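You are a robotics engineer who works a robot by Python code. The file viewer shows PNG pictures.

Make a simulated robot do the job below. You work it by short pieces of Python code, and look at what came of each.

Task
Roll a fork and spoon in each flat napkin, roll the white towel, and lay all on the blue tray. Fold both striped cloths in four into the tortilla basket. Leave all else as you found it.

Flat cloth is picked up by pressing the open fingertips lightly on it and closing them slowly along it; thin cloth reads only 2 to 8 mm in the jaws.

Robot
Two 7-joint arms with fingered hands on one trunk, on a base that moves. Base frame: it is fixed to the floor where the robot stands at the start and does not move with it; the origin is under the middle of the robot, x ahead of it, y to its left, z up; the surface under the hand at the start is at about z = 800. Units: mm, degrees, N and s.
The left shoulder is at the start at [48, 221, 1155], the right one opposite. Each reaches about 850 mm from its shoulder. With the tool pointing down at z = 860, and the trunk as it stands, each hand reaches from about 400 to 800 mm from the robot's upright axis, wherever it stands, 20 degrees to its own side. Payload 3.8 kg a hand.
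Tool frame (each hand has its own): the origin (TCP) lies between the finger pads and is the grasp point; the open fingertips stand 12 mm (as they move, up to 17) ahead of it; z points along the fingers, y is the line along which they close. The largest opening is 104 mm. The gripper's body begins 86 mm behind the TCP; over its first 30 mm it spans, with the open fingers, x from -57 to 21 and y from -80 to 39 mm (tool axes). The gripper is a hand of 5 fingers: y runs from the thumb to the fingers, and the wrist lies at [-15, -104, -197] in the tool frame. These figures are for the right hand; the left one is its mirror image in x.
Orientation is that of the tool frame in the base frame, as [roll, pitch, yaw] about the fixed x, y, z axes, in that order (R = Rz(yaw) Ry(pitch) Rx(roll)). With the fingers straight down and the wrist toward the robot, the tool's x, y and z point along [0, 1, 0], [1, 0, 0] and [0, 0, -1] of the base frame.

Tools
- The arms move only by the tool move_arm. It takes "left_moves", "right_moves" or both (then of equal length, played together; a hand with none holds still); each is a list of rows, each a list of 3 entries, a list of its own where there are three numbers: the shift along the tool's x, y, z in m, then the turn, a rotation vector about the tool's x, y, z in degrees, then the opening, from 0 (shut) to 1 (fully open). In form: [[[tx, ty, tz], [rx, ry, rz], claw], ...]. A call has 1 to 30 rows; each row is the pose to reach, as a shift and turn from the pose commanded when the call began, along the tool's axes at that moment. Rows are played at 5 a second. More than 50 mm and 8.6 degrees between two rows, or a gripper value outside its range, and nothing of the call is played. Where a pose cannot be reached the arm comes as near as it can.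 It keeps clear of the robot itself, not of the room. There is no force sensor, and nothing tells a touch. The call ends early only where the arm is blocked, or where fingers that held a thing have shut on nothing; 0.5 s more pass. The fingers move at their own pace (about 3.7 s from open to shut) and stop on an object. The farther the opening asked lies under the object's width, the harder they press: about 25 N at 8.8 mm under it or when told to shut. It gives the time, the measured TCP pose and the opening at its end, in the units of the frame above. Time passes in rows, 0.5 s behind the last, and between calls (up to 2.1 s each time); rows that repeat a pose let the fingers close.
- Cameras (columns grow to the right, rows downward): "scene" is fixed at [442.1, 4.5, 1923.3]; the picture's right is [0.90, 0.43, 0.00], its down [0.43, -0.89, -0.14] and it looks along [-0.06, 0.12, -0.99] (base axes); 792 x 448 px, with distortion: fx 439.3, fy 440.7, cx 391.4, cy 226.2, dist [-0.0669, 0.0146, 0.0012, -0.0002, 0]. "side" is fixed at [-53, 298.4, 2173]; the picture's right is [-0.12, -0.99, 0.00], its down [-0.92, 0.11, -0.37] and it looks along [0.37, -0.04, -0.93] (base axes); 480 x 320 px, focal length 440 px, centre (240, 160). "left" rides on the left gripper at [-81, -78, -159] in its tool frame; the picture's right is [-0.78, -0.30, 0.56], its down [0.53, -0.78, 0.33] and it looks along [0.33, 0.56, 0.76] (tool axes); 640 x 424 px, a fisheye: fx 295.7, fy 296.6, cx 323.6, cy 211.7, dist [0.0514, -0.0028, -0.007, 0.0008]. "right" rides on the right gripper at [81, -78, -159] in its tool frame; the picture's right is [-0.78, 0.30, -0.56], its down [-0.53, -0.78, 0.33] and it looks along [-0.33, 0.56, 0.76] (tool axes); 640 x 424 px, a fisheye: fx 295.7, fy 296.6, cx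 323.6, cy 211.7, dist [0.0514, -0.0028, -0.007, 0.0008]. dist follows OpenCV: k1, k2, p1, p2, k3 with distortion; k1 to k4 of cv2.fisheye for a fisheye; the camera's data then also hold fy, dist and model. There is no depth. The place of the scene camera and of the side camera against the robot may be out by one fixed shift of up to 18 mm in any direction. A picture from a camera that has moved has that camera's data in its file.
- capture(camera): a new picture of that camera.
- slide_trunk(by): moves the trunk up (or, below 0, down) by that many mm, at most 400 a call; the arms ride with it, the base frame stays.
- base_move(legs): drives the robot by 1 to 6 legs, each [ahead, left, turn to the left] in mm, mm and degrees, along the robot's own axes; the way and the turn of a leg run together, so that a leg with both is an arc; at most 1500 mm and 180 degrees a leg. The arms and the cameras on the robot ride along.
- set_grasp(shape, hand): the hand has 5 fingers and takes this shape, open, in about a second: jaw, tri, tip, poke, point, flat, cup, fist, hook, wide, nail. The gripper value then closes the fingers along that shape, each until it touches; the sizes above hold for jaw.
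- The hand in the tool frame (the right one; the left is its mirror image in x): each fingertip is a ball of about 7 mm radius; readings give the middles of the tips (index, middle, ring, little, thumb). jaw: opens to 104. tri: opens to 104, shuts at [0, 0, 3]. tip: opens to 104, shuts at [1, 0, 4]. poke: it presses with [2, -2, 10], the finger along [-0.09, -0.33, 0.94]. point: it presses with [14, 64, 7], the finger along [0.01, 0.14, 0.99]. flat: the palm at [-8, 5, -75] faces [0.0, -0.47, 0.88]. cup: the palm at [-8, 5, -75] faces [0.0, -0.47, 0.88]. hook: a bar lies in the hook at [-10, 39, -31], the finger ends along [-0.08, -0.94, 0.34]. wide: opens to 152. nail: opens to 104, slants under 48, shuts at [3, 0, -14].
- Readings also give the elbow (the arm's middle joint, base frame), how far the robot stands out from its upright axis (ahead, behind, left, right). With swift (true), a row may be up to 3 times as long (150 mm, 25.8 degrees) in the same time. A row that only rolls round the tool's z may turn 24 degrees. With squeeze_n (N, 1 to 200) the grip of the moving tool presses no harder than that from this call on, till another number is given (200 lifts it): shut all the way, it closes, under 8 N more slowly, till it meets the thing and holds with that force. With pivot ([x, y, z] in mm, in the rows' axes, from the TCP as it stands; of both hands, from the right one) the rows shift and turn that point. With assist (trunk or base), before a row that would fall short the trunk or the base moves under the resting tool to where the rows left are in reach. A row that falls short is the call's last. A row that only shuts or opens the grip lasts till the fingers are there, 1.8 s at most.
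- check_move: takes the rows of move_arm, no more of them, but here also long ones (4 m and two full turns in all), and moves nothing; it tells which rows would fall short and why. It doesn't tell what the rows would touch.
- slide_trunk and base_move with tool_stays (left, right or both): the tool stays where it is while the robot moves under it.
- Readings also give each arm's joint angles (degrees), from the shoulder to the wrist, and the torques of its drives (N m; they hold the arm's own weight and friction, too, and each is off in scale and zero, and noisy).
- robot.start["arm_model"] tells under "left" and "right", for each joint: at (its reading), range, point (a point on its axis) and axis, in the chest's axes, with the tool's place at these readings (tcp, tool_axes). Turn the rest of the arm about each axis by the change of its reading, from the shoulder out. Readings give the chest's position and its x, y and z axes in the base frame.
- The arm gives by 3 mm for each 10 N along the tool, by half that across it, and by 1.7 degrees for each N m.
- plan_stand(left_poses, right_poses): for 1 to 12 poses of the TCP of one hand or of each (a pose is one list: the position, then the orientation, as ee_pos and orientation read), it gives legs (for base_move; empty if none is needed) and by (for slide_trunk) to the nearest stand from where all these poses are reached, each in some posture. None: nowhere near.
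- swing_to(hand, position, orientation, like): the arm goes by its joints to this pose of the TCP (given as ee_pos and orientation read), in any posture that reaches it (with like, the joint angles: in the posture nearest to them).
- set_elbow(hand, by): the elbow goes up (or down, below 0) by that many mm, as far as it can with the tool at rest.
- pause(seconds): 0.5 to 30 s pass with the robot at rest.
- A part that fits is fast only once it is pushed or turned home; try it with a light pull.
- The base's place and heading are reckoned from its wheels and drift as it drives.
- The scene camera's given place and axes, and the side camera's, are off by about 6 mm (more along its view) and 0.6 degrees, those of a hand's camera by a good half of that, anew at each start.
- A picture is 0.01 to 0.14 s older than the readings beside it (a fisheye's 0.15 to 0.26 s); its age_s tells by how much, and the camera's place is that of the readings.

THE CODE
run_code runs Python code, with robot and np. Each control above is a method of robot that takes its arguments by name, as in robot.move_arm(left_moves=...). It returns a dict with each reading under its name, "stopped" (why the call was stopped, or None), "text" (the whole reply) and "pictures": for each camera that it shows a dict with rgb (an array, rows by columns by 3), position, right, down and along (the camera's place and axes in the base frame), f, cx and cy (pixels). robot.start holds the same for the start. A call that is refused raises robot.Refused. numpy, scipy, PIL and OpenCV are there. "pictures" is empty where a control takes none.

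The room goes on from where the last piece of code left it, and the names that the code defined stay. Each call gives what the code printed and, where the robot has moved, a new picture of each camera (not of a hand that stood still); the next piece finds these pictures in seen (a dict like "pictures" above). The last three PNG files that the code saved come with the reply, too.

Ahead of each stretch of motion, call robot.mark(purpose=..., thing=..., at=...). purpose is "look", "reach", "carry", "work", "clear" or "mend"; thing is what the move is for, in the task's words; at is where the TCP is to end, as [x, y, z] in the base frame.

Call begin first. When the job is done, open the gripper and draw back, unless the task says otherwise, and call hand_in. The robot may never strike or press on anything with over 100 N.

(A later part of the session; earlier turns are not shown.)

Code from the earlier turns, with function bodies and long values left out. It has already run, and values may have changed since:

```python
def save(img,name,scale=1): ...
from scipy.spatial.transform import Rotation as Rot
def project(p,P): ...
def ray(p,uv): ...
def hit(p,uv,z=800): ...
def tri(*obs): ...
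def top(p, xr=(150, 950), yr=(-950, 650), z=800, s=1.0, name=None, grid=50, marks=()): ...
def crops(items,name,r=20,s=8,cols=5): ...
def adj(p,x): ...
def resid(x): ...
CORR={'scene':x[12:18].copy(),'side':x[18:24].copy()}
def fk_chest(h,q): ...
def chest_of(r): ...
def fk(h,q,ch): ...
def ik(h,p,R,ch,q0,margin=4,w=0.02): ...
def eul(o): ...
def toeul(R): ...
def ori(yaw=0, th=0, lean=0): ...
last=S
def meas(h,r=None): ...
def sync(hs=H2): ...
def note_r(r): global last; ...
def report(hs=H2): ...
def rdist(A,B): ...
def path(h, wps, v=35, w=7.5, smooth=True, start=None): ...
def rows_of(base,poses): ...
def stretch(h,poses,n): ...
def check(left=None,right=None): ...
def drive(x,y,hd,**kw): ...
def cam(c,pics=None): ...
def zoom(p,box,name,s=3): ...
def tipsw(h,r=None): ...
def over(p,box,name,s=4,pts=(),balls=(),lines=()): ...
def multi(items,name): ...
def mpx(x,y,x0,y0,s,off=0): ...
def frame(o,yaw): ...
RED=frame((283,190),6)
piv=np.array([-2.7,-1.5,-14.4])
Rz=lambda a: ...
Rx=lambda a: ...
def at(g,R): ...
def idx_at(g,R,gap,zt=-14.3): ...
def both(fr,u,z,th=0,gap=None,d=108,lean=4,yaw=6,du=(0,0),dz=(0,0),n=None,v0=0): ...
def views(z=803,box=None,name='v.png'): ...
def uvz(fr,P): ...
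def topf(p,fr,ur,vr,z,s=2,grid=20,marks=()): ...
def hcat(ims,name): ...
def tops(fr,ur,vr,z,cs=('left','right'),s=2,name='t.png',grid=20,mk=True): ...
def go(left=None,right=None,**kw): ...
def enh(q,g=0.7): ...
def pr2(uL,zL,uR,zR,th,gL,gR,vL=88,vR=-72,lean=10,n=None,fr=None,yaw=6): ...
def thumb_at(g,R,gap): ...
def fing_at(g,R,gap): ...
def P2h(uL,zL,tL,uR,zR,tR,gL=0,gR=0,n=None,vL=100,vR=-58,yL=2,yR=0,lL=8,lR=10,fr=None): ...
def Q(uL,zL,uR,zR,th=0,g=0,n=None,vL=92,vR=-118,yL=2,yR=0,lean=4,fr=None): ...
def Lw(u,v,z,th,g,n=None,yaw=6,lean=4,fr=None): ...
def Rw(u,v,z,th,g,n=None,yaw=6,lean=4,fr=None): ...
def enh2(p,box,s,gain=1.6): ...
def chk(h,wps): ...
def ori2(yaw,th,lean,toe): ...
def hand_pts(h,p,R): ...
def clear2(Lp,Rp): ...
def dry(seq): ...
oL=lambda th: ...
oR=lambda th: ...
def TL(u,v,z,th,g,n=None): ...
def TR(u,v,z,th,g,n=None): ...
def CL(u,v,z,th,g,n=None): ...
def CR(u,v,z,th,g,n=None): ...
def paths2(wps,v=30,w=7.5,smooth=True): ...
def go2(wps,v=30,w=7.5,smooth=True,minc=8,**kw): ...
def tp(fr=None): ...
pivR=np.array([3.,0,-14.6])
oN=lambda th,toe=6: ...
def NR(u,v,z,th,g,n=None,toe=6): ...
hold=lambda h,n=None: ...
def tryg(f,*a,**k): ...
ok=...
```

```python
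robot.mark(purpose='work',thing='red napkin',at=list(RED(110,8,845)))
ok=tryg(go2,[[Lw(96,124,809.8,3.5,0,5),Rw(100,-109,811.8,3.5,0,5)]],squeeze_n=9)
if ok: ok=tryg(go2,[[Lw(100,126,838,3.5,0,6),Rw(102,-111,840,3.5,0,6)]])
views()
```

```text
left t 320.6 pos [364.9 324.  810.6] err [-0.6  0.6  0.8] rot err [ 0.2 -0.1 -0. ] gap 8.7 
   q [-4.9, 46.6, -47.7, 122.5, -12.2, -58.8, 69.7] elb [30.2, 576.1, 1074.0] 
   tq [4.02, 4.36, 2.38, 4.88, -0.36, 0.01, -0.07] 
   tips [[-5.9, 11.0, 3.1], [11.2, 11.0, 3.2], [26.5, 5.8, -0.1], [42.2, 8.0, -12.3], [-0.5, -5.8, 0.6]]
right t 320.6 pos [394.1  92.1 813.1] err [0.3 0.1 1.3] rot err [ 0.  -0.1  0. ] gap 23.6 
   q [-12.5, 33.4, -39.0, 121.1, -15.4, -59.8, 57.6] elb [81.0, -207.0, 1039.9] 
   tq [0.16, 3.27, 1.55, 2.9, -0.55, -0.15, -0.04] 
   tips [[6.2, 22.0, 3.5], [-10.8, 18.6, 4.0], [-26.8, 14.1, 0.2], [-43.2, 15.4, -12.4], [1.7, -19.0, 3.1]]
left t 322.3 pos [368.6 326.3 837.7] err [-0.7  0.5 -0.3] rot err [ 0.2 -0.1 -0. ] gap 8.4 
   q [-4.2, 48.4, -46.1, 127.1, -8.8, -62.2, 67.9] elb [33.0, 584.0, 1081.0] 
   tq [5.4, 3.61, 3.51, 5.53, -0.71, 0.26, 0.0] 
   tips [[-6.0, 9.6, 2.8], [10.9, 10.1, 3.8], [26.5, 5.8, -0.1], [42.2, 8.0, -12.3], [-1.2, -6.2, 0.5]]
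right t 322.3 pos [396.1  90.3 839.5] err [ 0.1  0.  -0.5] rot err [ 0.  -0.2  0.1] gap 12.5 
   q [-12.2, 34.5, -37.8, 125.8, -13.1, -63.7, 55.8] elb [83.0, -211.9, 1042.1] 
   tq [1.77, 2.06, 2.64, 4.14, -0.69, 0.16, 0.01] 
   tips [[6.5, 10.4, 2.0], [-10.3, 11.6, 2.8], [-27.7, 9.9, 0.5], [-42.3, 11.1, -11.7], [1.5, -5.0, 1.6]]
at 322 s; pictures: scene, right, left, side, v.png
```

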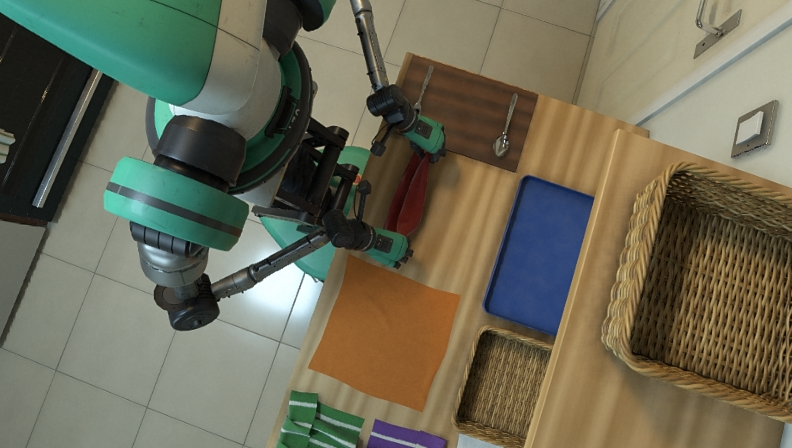

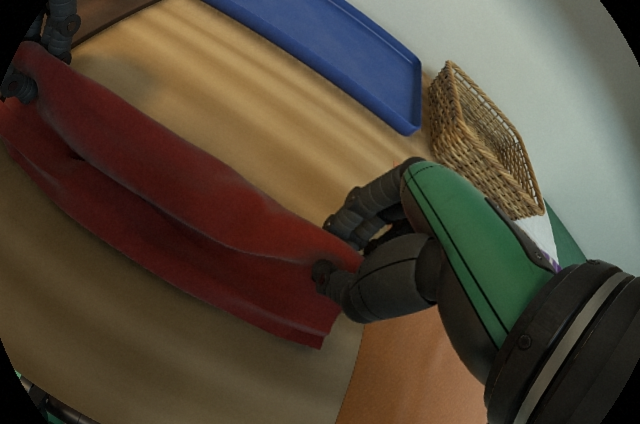

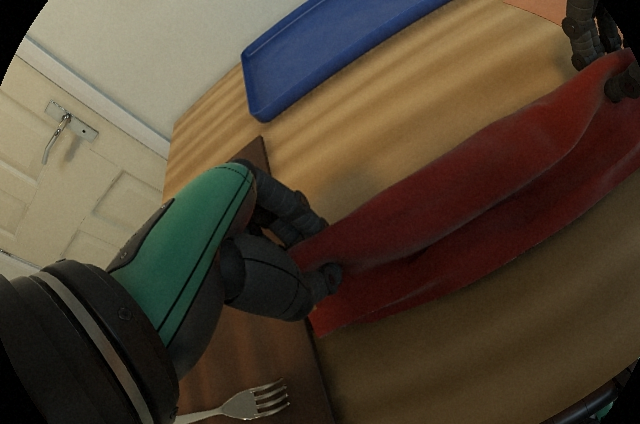

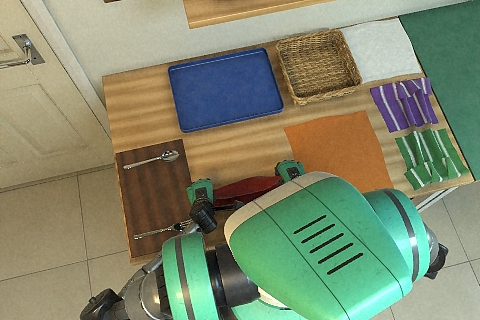

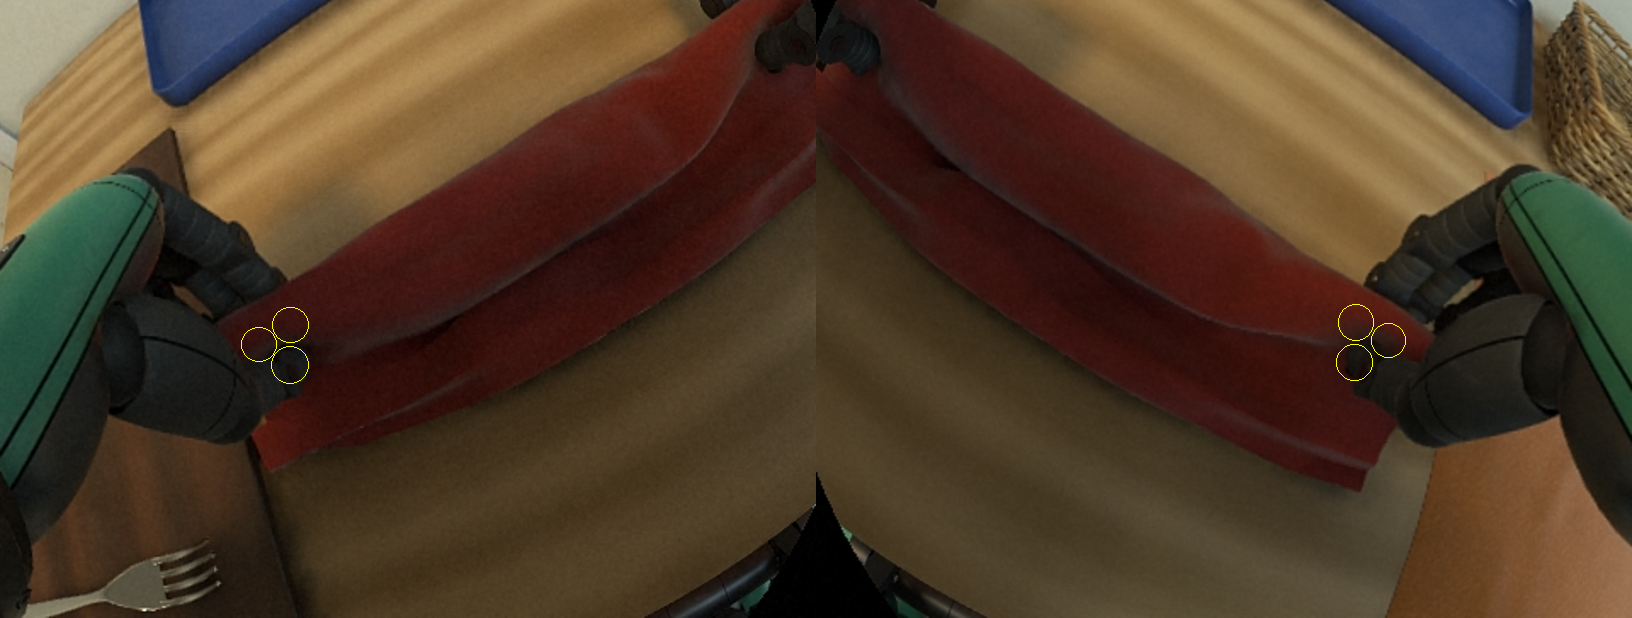

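```python
robot.mark(purpose='work',thing='red napkin',at=list(RED(250,8,892)))
ok=tryg(go2,[[Lw(150,126,880,8,0,5),Rw(150,-111,882,8,0,5)],[Lw(250,126,890,14,0,7),Rw(250,-111,892,14,0,7)]])
pl,pr=views()
ps=cam('scene'); pd=cam('side')
hcat([enh2(ps,(400,130,540,300),5),enh2(pd,(170,105,310,205),7)],'z3.png')
```

```text
left t 325.3 pos [517.9 342.1 889.9] err [-0.6  0.7 -0.1] rot err [-0.   0.2 -0. ] gap 8.4 
   q [14.3, 40.0, -43.9, 112.9, -2.0, -57.3, 59.5] elb [110.0, 559.9, 1066.0] 
   tq [9.41, 3.0, 5.02, 5.4, -0.82, 0.54, 0.04] 
   tips [[-6.0, 9.6, 2.8], [10.9, 10.1, 3.8], [26.5, 5.8, -0.1], [42.2, 8.0, -12.3], [-1.2, -6.2, 0.5]]
right t 325.3 pos [543.2 106.2 891.9] err [-0.   0.5 -0.1] rot err [ 0.1 -0.3  0.1] gap 6.8 
   q [7.2, 27.3, -35.4, 112.1, -7.4, -59.3, 49.0] elb [167.1, -170.9, 1029.0] 
   tq [5.21, 1.3, 4.65, 4.43, -0.79, 0.31, 0.04] 
   tips [[5.9, 10.3, 3.7], [-10.7, 10.5, 2.7], [-26.7, 5.6, 0.3], [-43.6, 7.6, -12.0], [0.9, -5.1, 1.4]]
at 326 s; pictures: scene, right, left, side, v.png, z3.png
```

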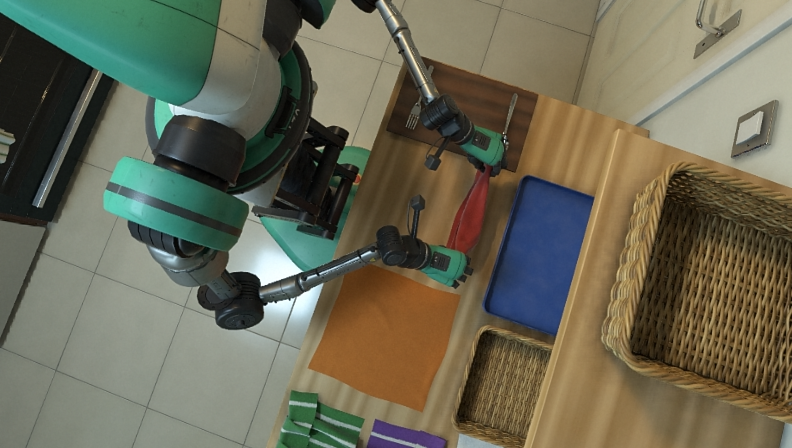

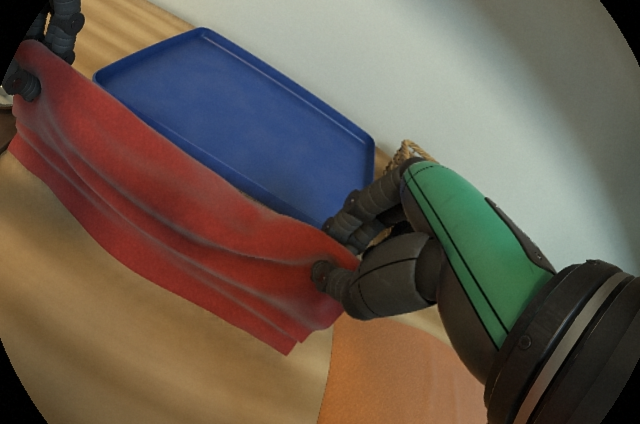

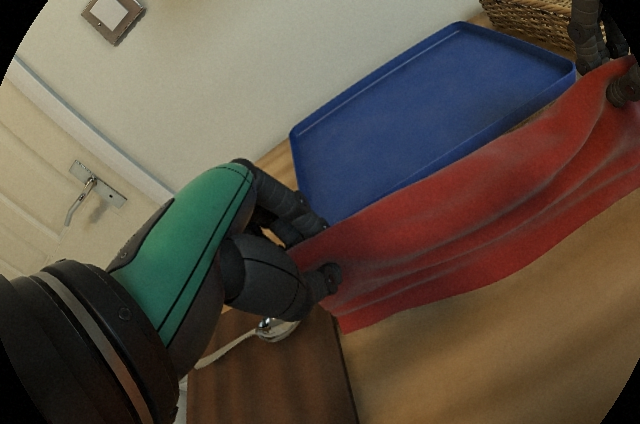

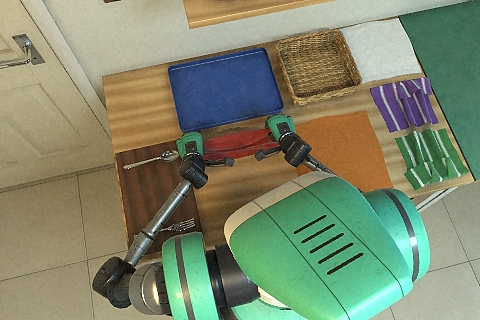

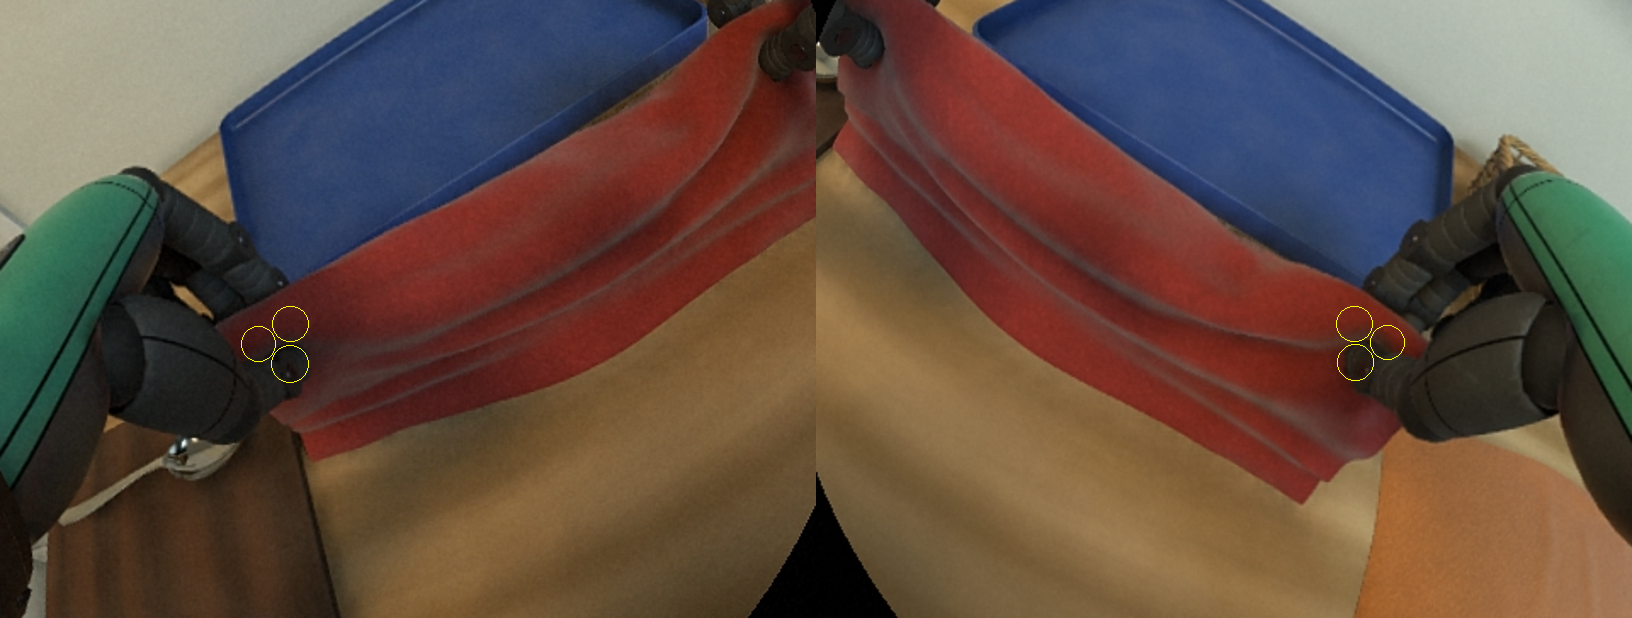

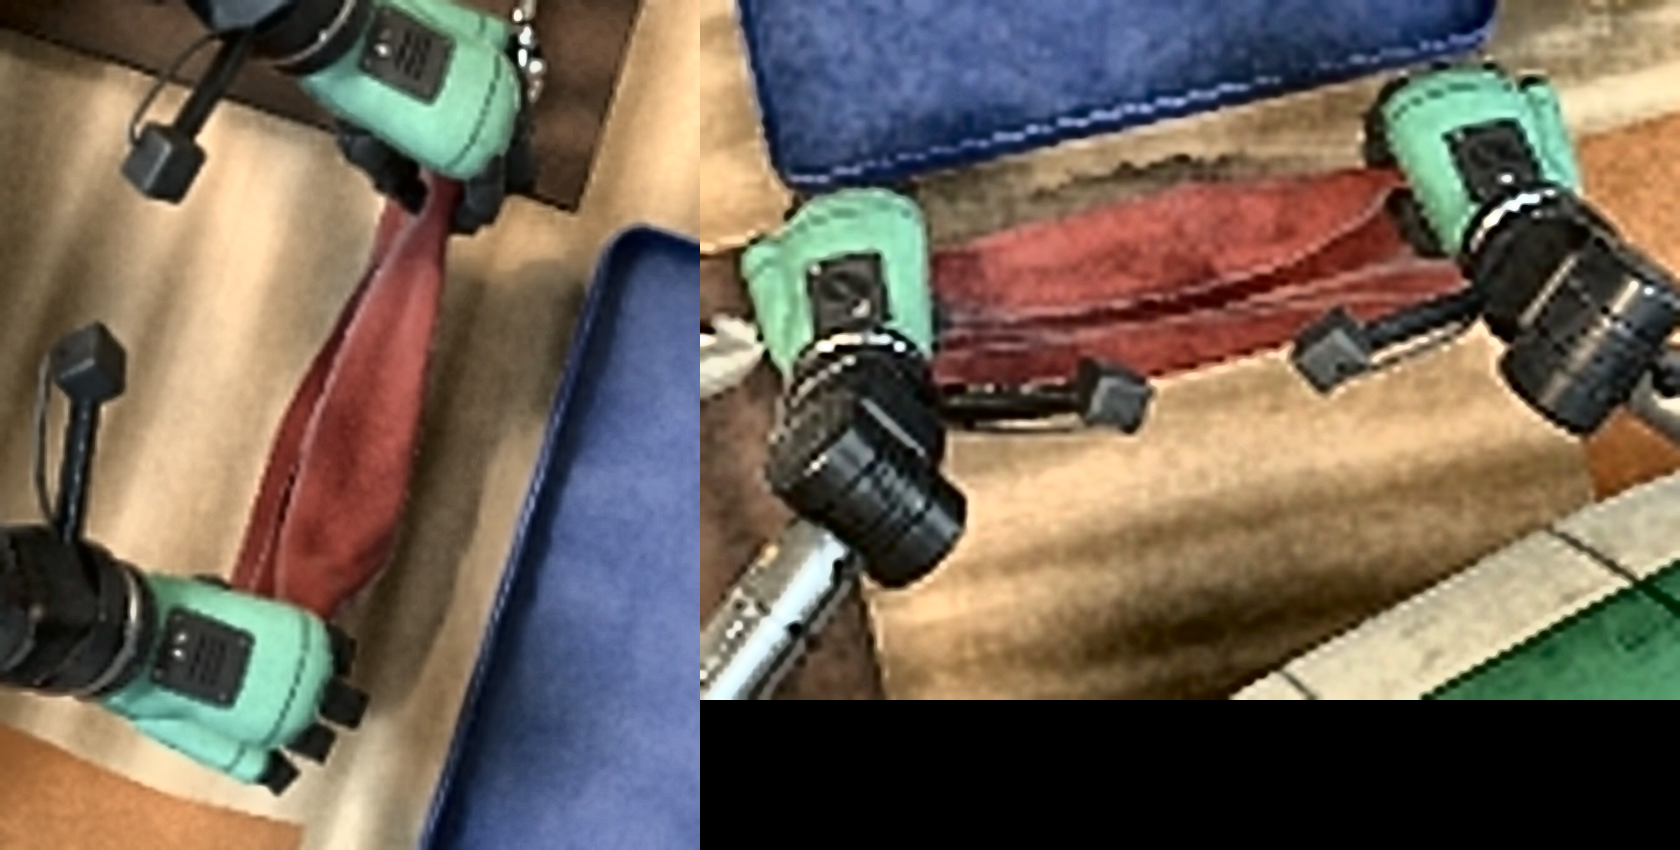

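```python
def T(*a,fr=None):
    r=tri(*a); P=r[0] if isinstance(r,tuple) else r
    return uvz(fr or RED,P).round(1), (r[1] if isinstance(r,tuple) else None)
print(T((pl,(343,333)),(pr,(11,148))))
print(T((pr,(286,355)),(ps,(400+228/5,130+600/5))))
for z in (802,812,822,832): print(z,uvz(RED,hit(pr,(286,355),z)).round(),uvz(RED,hit(pr,(100,238),z)).round(),uvz(RED,hit(pl,(490,286),z)).round(),uvz(RED,hit(ps,(400+270/5,130+440/5),z)).round(),uvz(RED,hit(pd,(170+(1180-700)/7,105+378/7),z)).round())
```

```text
(array([248.3, 171.1, 796.9]), array([2.6, 2.6]))
(array([206.4, -98.2, 882.7]), array([18.8, 18.8]))
802 [ 219. -141.  802.] [232.  38. 802.] [221.  38. 802.] [224.   6. 802.] [219.   5. 802.]
812 [ 215. -137.  812.] [228.  35. 812.] [218.  39. 812.] [224.   4. 812.] [215.   6. 812.]
822 [ 211. -132.  822.] [224.  31. 822.] [214.  40. 822.] [223.   2. 822.] [211.   7. 822.]
832 [ 208. -128.  832.] [219.  28. 832.] [210.  41. 832.] [222.  -0. 832.] [207.   8. 832.]
at 326 s; pictures: none, as the robot has not moved
```

```python
robot.mark(purpose='work',thing='red napkin',at=list(RED(192,8,832)))
def B(u,z,th,g=0,n=None,vl=126,vr=-111,fr=None,du=0,**k): return [Lw(u+du,vl,z,th,g,n,fr=fr,**k),Rw(u-du,vr,z+2,th,g,n,fr=fr,**k)]
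ok=tryg(go2,[B(262,902,30,0,3),B(252,884,30,0,3),B(212,864,24,0,5),B(192,834,8,0,4)])
pl,pr=views()
tops(RED,(120,320),(-190,200),806,cs=('scene','side'),s=2.2,name='t.png',grid=20,mk=True)
```

```text
left t 329.4 pos [460.1 335.7 834. ] err [-0.7  0.3  0. ] rot err [-0.1  0.1 -0.1] gap 8.0 
   q [6.5, 41.0, -45.1, 113.5, -4.5, -56.3, 62.2] elb [76.9, 559.9, 1061.0] 
   tq [8.11, 3.65, 4.42, 5.77, -0.71, 0.43, 0.02] 
   tips [[-6.0, 9.6, 2.8], [10.9, 10.1, 3.8], [27.3, 4.8, -0.2], [41.8, 7.0, -12.3], [0.2, -6.2, 0.1]]
right t 329.4 pos [485.6  99.4 835.5] err [ 0.  -0.3 -0.5] rot err [0.  0.1 0.2] gap 6.8 
   q [0.0, 29.2, -37.2, 112.7, -9.0, -58.5, 52.0] elb [134.0, -182.9, 1028.0] 
   tq [3.7, 2.43, 3.68, 4.14, -0.7, 0.21, 0.03] 
   tips [[5.9, 10.3, 3.7], [-10.7, 10.5, 2.7], [-26.7, 5.6, 0.3], [-43.6, 7.6, -12.0], [0.9, -5.1, 1.4]]
at 330 s; pictures: scene, right, left, side, v.png, t.png
```

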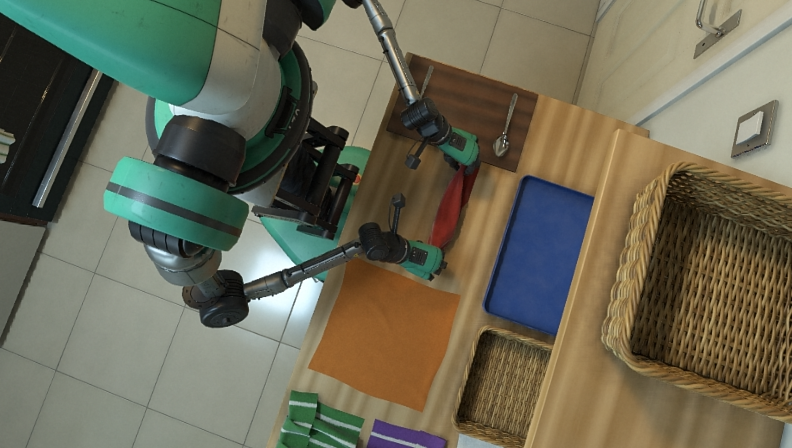

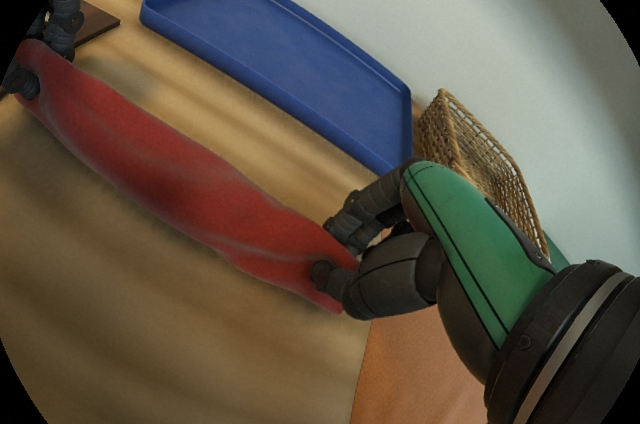

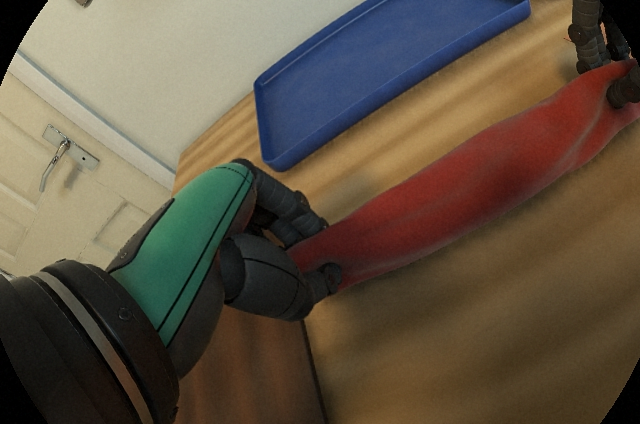

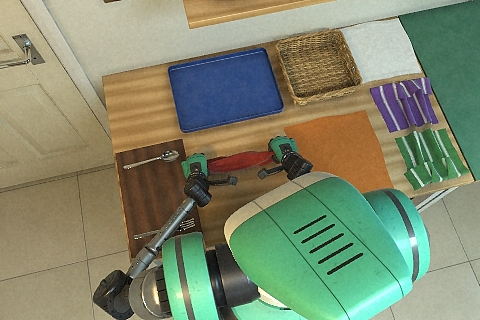

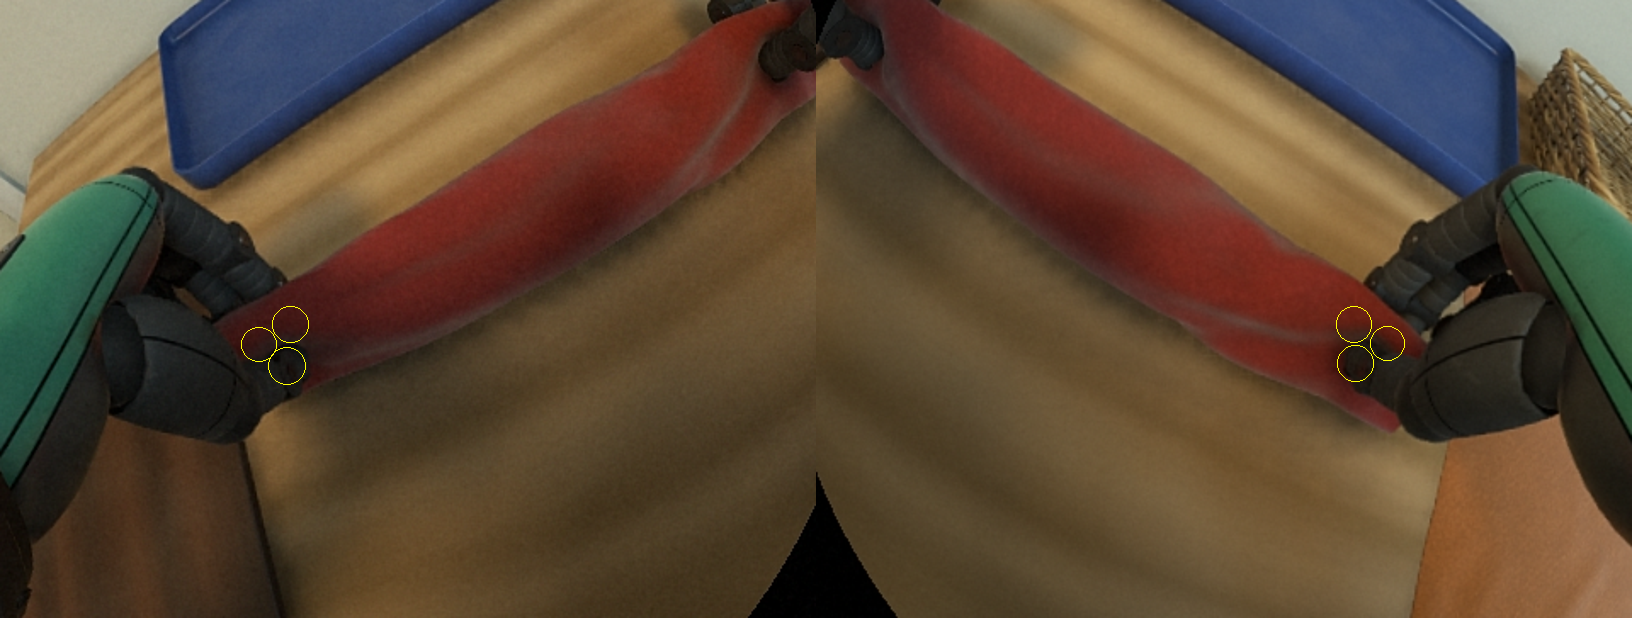

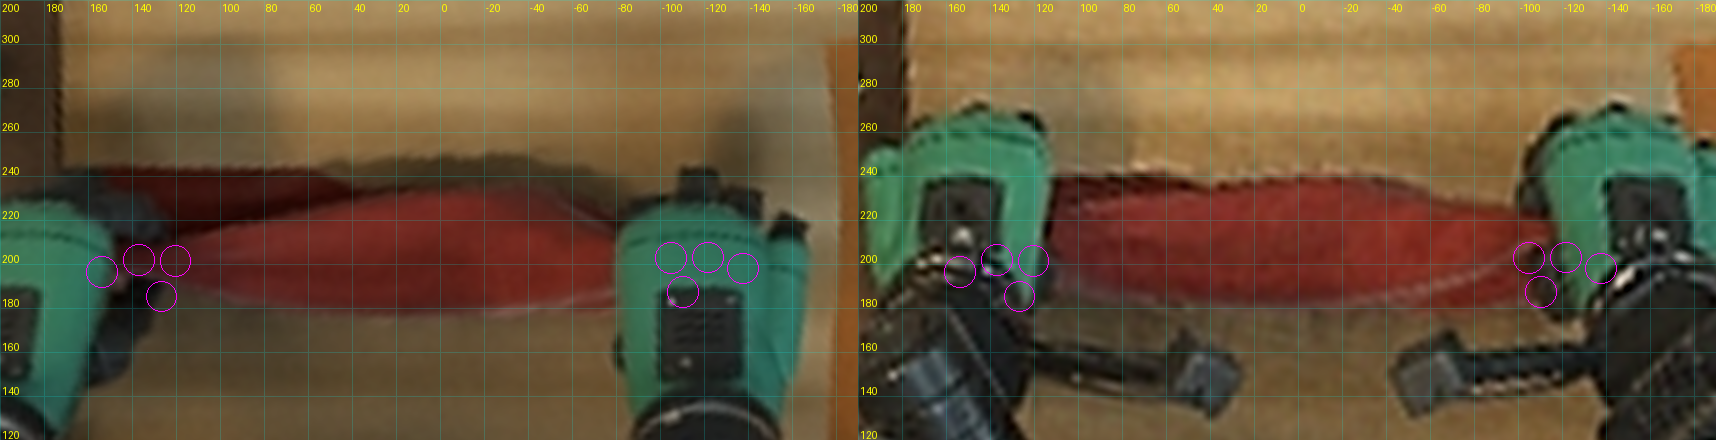

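```python
ok=tryg(go2,[[Lw(188,126,828,4,0,3),Rw(176,-111,830,4,0,3)],[Lw(196,126,817,-12,0,3),Rw(188,-111,819,-12,0,3)],[Lw(206,126,816,-28,0,3),Rw(200,-111,818,-28,0,3)]])
robot.mark(purpose='clear',thing='red napkin',at=list(RED(215,8,880)))
if ok: ok=tryg(go2,[[Lw(212,126,826,-22,26,5),Rw(206,-111,828,-22,26,5)],[Lw(216,127,836,-12,48,4),Rw(210,-112,838,-12,48,4)],[Lw(205,135,890,0,50,3),Rw(205,-120,892,0,50,3)]],squeeze_n=20)
pl,pr=views()
tops(RED,(120,320),(-190,200),812,cs=('scene','side'),s=2.2,name='t.png',grid=20,mk=False)
tops(RED,(120,320),(-190,200),812,cs=('left','right'),s=2.2,name='t2.png',grid=20,mk=False)
```

```text
left t 332.5 pos [473.5 337.3 816.9] err [-1.2  0.5  0.9] rot err [ 0.1 -0.  -0.2] gap 7.6 
   q [28.3, 28.8, -44.9, 88.2, 35.5, -80.4, 39.0] elb [179.9, 517.0, 1064.0] 
   tq [12.18, 2.61, 4.76, 4.91, -0.23, 0.23, 0.03] 
   tips [[-6.0, 9.6, 2.8], [10.9, 10.1, 3.8], [27.3, 4.8, -0.2], [41.8, 7.0, -12.3], [-1.2, -7.0, 0.3]]
right t 332.5 pos [494.6 100.  822.8] err [ 1.1 -0.5  4.8] rot err [ 0.5  0.2 -0. ] gap 3.8 
   q [21.8, 18.7, -34.2, 89.0, 24.9, -86.5, 34.4] elb [232.0, -123.1, 1036.0] 
   tq [5.16, -1.13, 1.25, 1.5, -0.16, 0.11, 0.01] 
   tips [[6.0, 1.4, 0.8], [-10.6, 7.2, 2.3], [-26.5, 5.0, -0.1], [-43.1, 6.3, -12.1], [-2.2, -10.0, 3.2]]
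left t 335.5 pos [472.2 345.5 889.8] err [-0.6 -0.2 -0.2] rot err [ 0.1  0.1 -0.1] gap 49.4 
   q [15.8, 43.2, -42.7, 117.7, 14.6, -69.0, 54.2] elb [111.8, 574.1, 1078.0] 
   tq [8.95, 4.37, 5.44, 5.04, -0.6, 0.48, -0.02] 
   tips [[-5.7, 32.4, 3.1], [11.2, 32.6, 3.8], [26.6, 31.4, -0.1], [42.1, 34.0, -12.0], [-0.3, -33.1, 2.5]]
right t 335.5 pos [499.8  92.5 892.4] err [0.4 0.4 0.4] rot err [0.2 0.  0. ] gap 49.4 
   q [8.7, 30.0, -34.1, 117.0, 7.2, -73.8, 44.9] elb [175.1, -182.9, 1036.0] 
   tq [5.46, 2.53, 4.89, 3.72, -0.51, 0.19, -0.02] 
   tips [[6.4, 31.5, 3.8], [-10.9, 32.0, 3.6], [-27.1, 32.9, -0.5], [-43.6, 35.4, -12.4], [0.3, -32.6, 3.5]]
at 336 s; pictures: scene, right, left, side, v.png, t.png, t2.png
```

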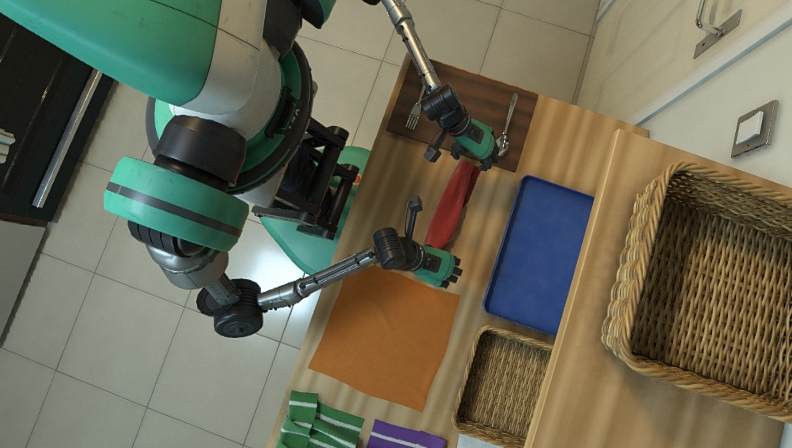

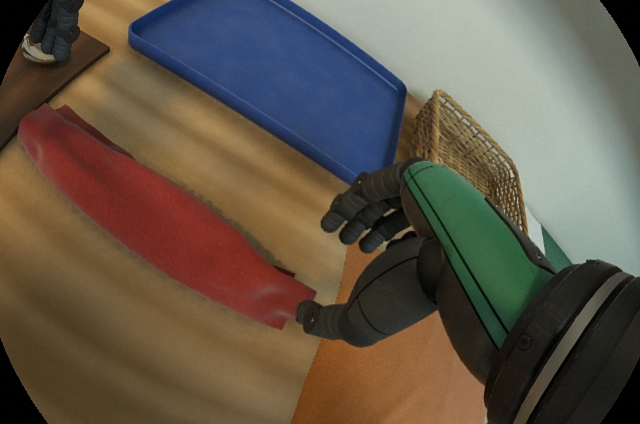

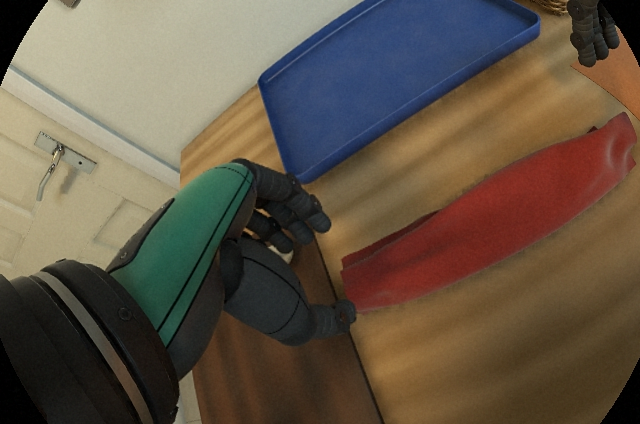

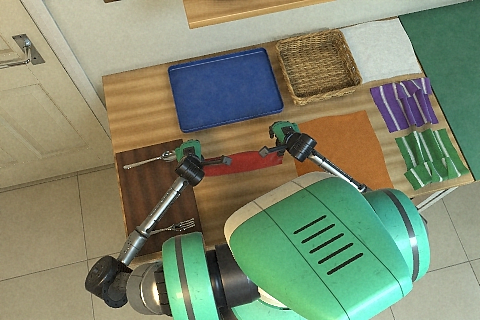

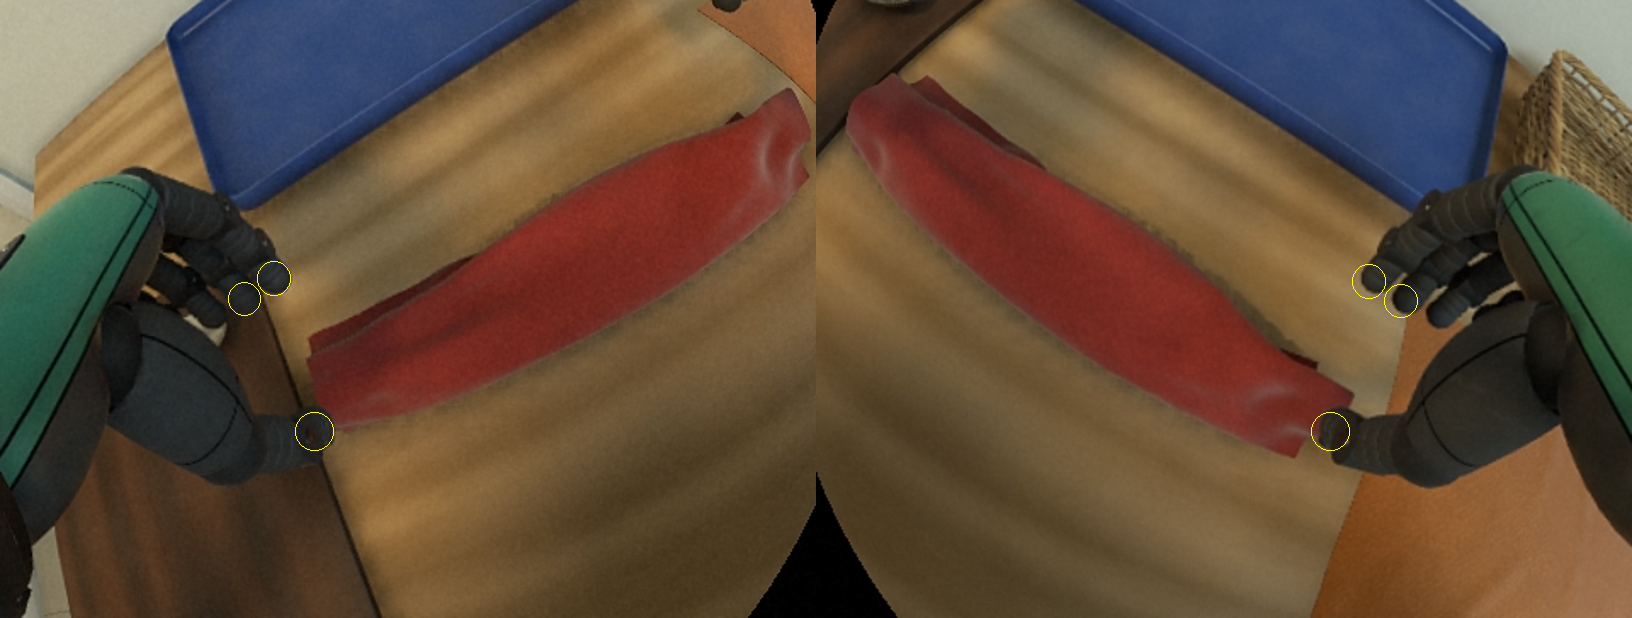

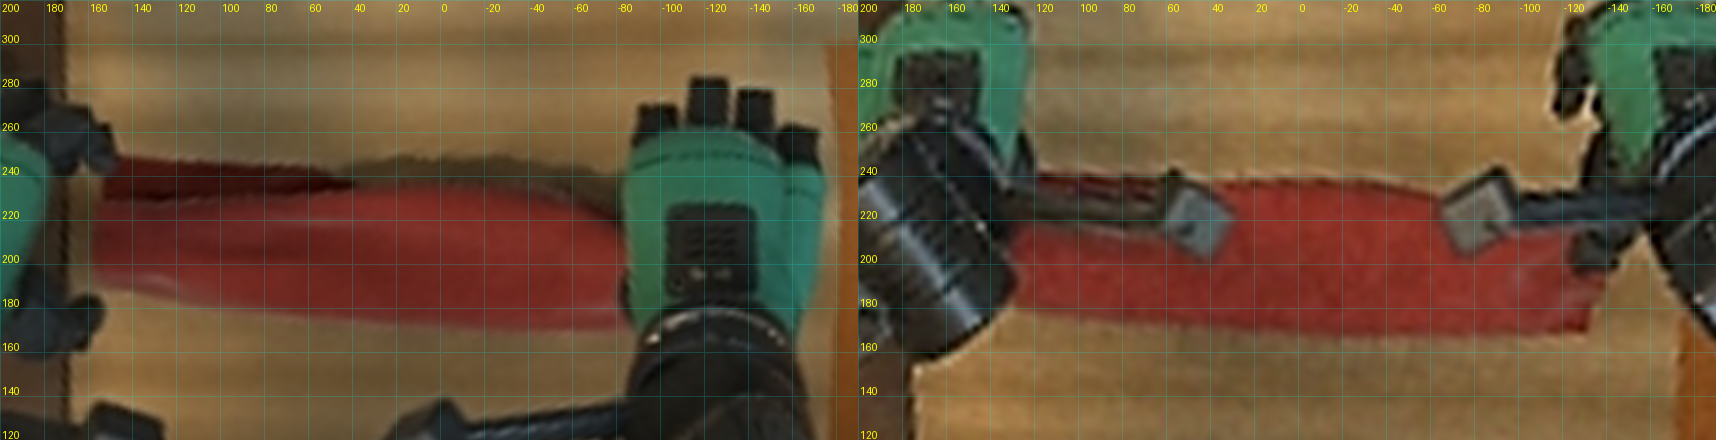

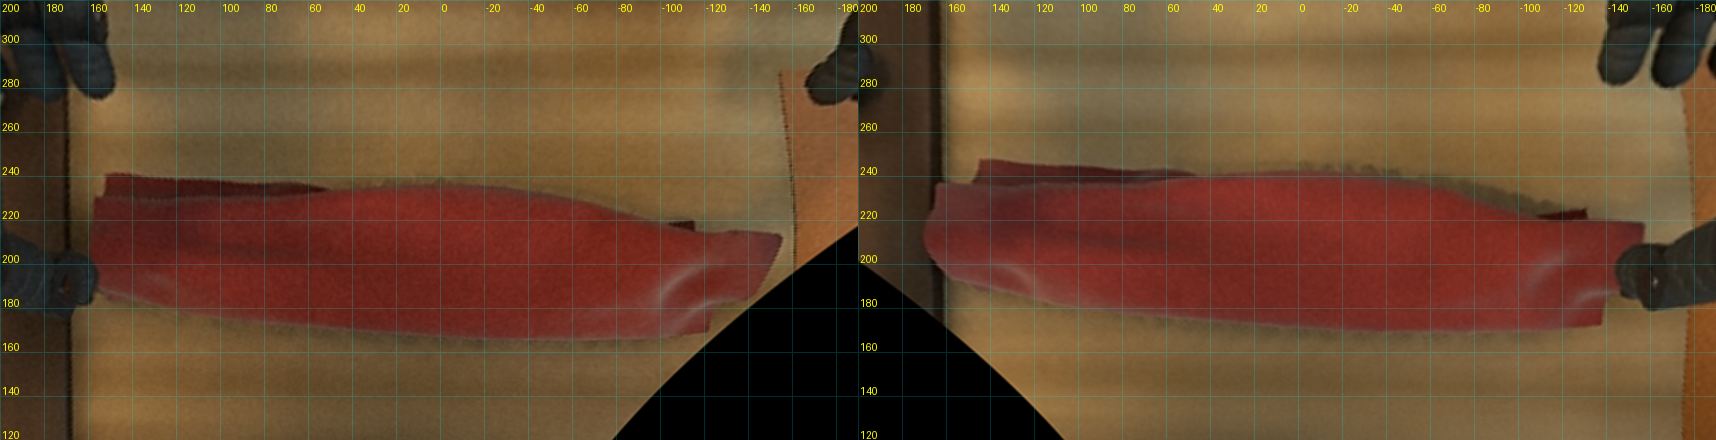

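```python
ps=cam('scene'); pd=cam('side')
tops(RED,(-60,400),(-520,420),803,cs=('scene',),s=1.7,name='t.png',grid=20,mk=False)
tops(RED,(-60,400),(-520,420),803,cs=('side',),s=1.7,name='t2.png',grid=20,mk=False)
def pose6(p,R): return [float(x) for x in p]+[float(x) for x in Rot.from_matrix(R).as_euler('xyz',degrees=True)]
R1=ori(19,0,4)
P=[pose6(at([533,495,816],R1),R1),pose6(at([286,490,814],R1),R1),pose6(at(RED(75,-325,816),R1),R1),pose6(at(RED(75,-325,880),R1),R1)]
print(robot.plan_stand(left_poses=P)['text'][:600])
```

```text
legs: [[0.0, -225.0, 0.0]]
by: -100.0
at 336 s; pictures: scene, side, t.png, t2.png
```

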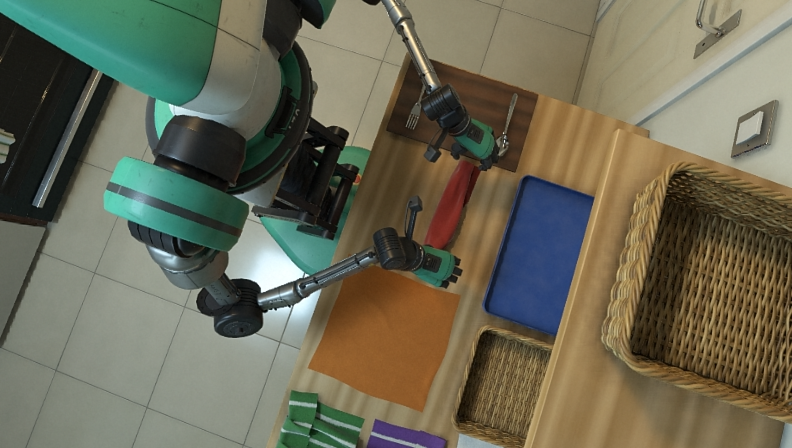

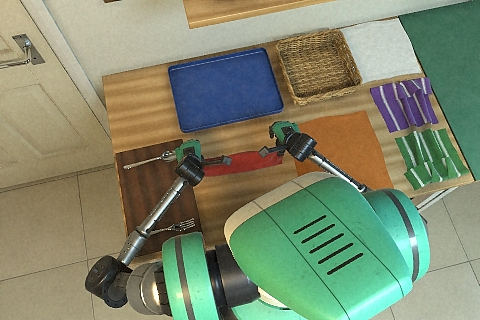

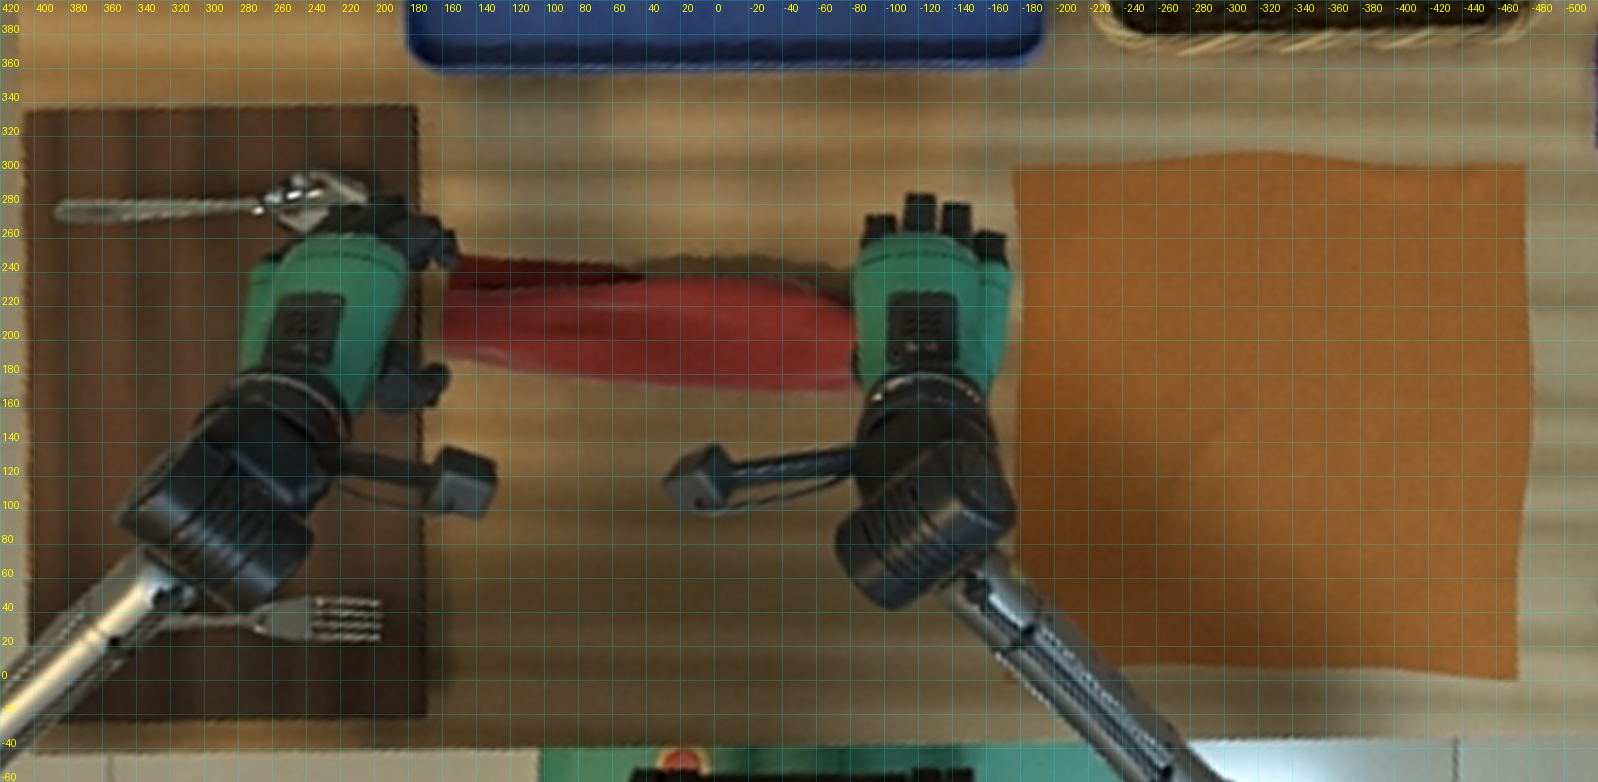

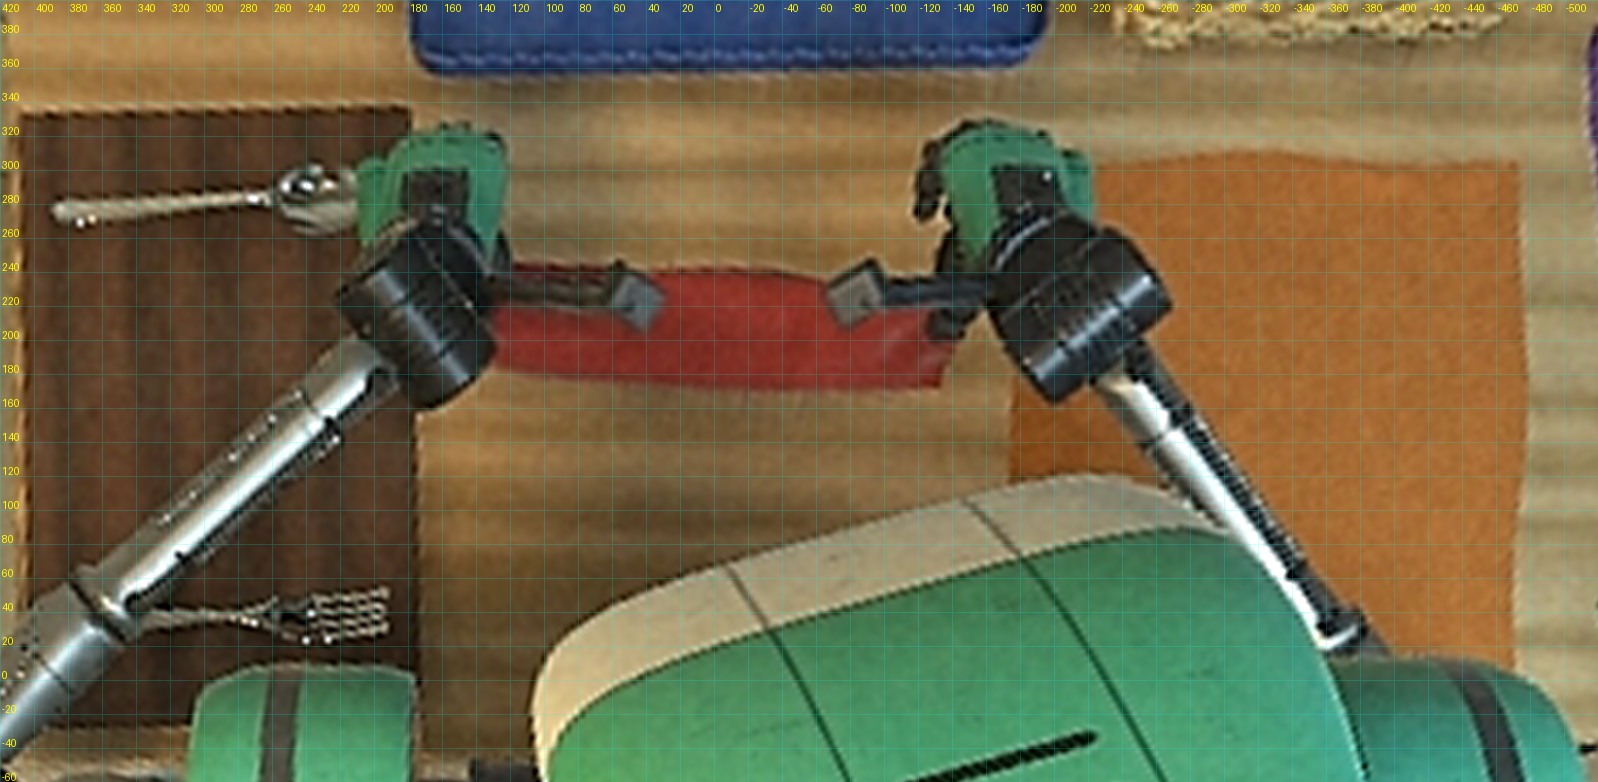

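```python
ps=cam('scene'); save(ps['rgb'],'scene.png',2)
pd=cam('side'); save(pd['rgb'],'side.png',2.5)
print({k:v for k,v in last.items() if k not in('pictures','text')})
print(piv,pivR,CORR.keys())
```

```text
{'stopped': None, 't': 335.5, 'left_ee_pos': [472.2, 345.5, 889.8], 'left_orientation': [-179.9, 3.9, 95.9], 'left_finger_gap': 49.4, 'left_shape': 'jaw', 'left_fingertips': [[-5.7, 32.4, 3.1], [11.2, 32.6, 3.8], [26.6, 31.4, -0.1], [42.1, 34.0, -12.0], [-0.3, -33.1, 2.5]], 'left_joint angles': [15.8, 43.2, -42.7, 117.7, 14.6, -69.0, 54.2], 'left_joint torques': [8.95, 4.37, 5.44, 5.04, -0.6, 0.48, -0.02], 'left_elbow': [111.8, 574.1, 1078.0], 'right_ee_pos': [499.8, 92.5, 892.4], 'right_orientation': [-180.0, -4.2, 96.0], 'right_finger_gap': 49.4, 'right_shape': 'jaw', 'right_fingertips': [[6.4, 31.5, 3.8], [-10.9, 32.0, 3.6], [-27.1, 32.9, -0.5], [-43.6, 35.4, -12.4], [0.3, -32.6, 3.5]], 'right_joint angles': [8.7, 30.0, -34.1, 117.0, 7.2, -73.8, 44.9], 'right_joint torques': [5.46, 2.53, 4.89, 3.72, -0.51, 0.19, -0.02], 'right_elbow': [175.1, -182.9, 1036.0], "left joints allow a turn about the tool's z of": [220.0, -70.0], "right joints allow a turn about the tool's z of": [80.0, -220.0], 'trunk travel left (down, up)': [-363.0, 93.0], 'robot x, y, heading': [60.5, 158.3, 6.2], 'stands out': [500.0, 370.0, 480.0, 420.0], 'chest position': [40.0, 156.8, 1292.6], 'chest axes': [[0.9938, 0.1087, -0.0249], [-0.1087, 0.9941, 0.0], [0.0247, 0.0027, 0.9997]]}
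[ -2.7  -1.5 -14.4] [  3.    0.  -14.6] dict_keys(['scene', 'side'])
at 336 s; pictures: scene.png, side.png
```

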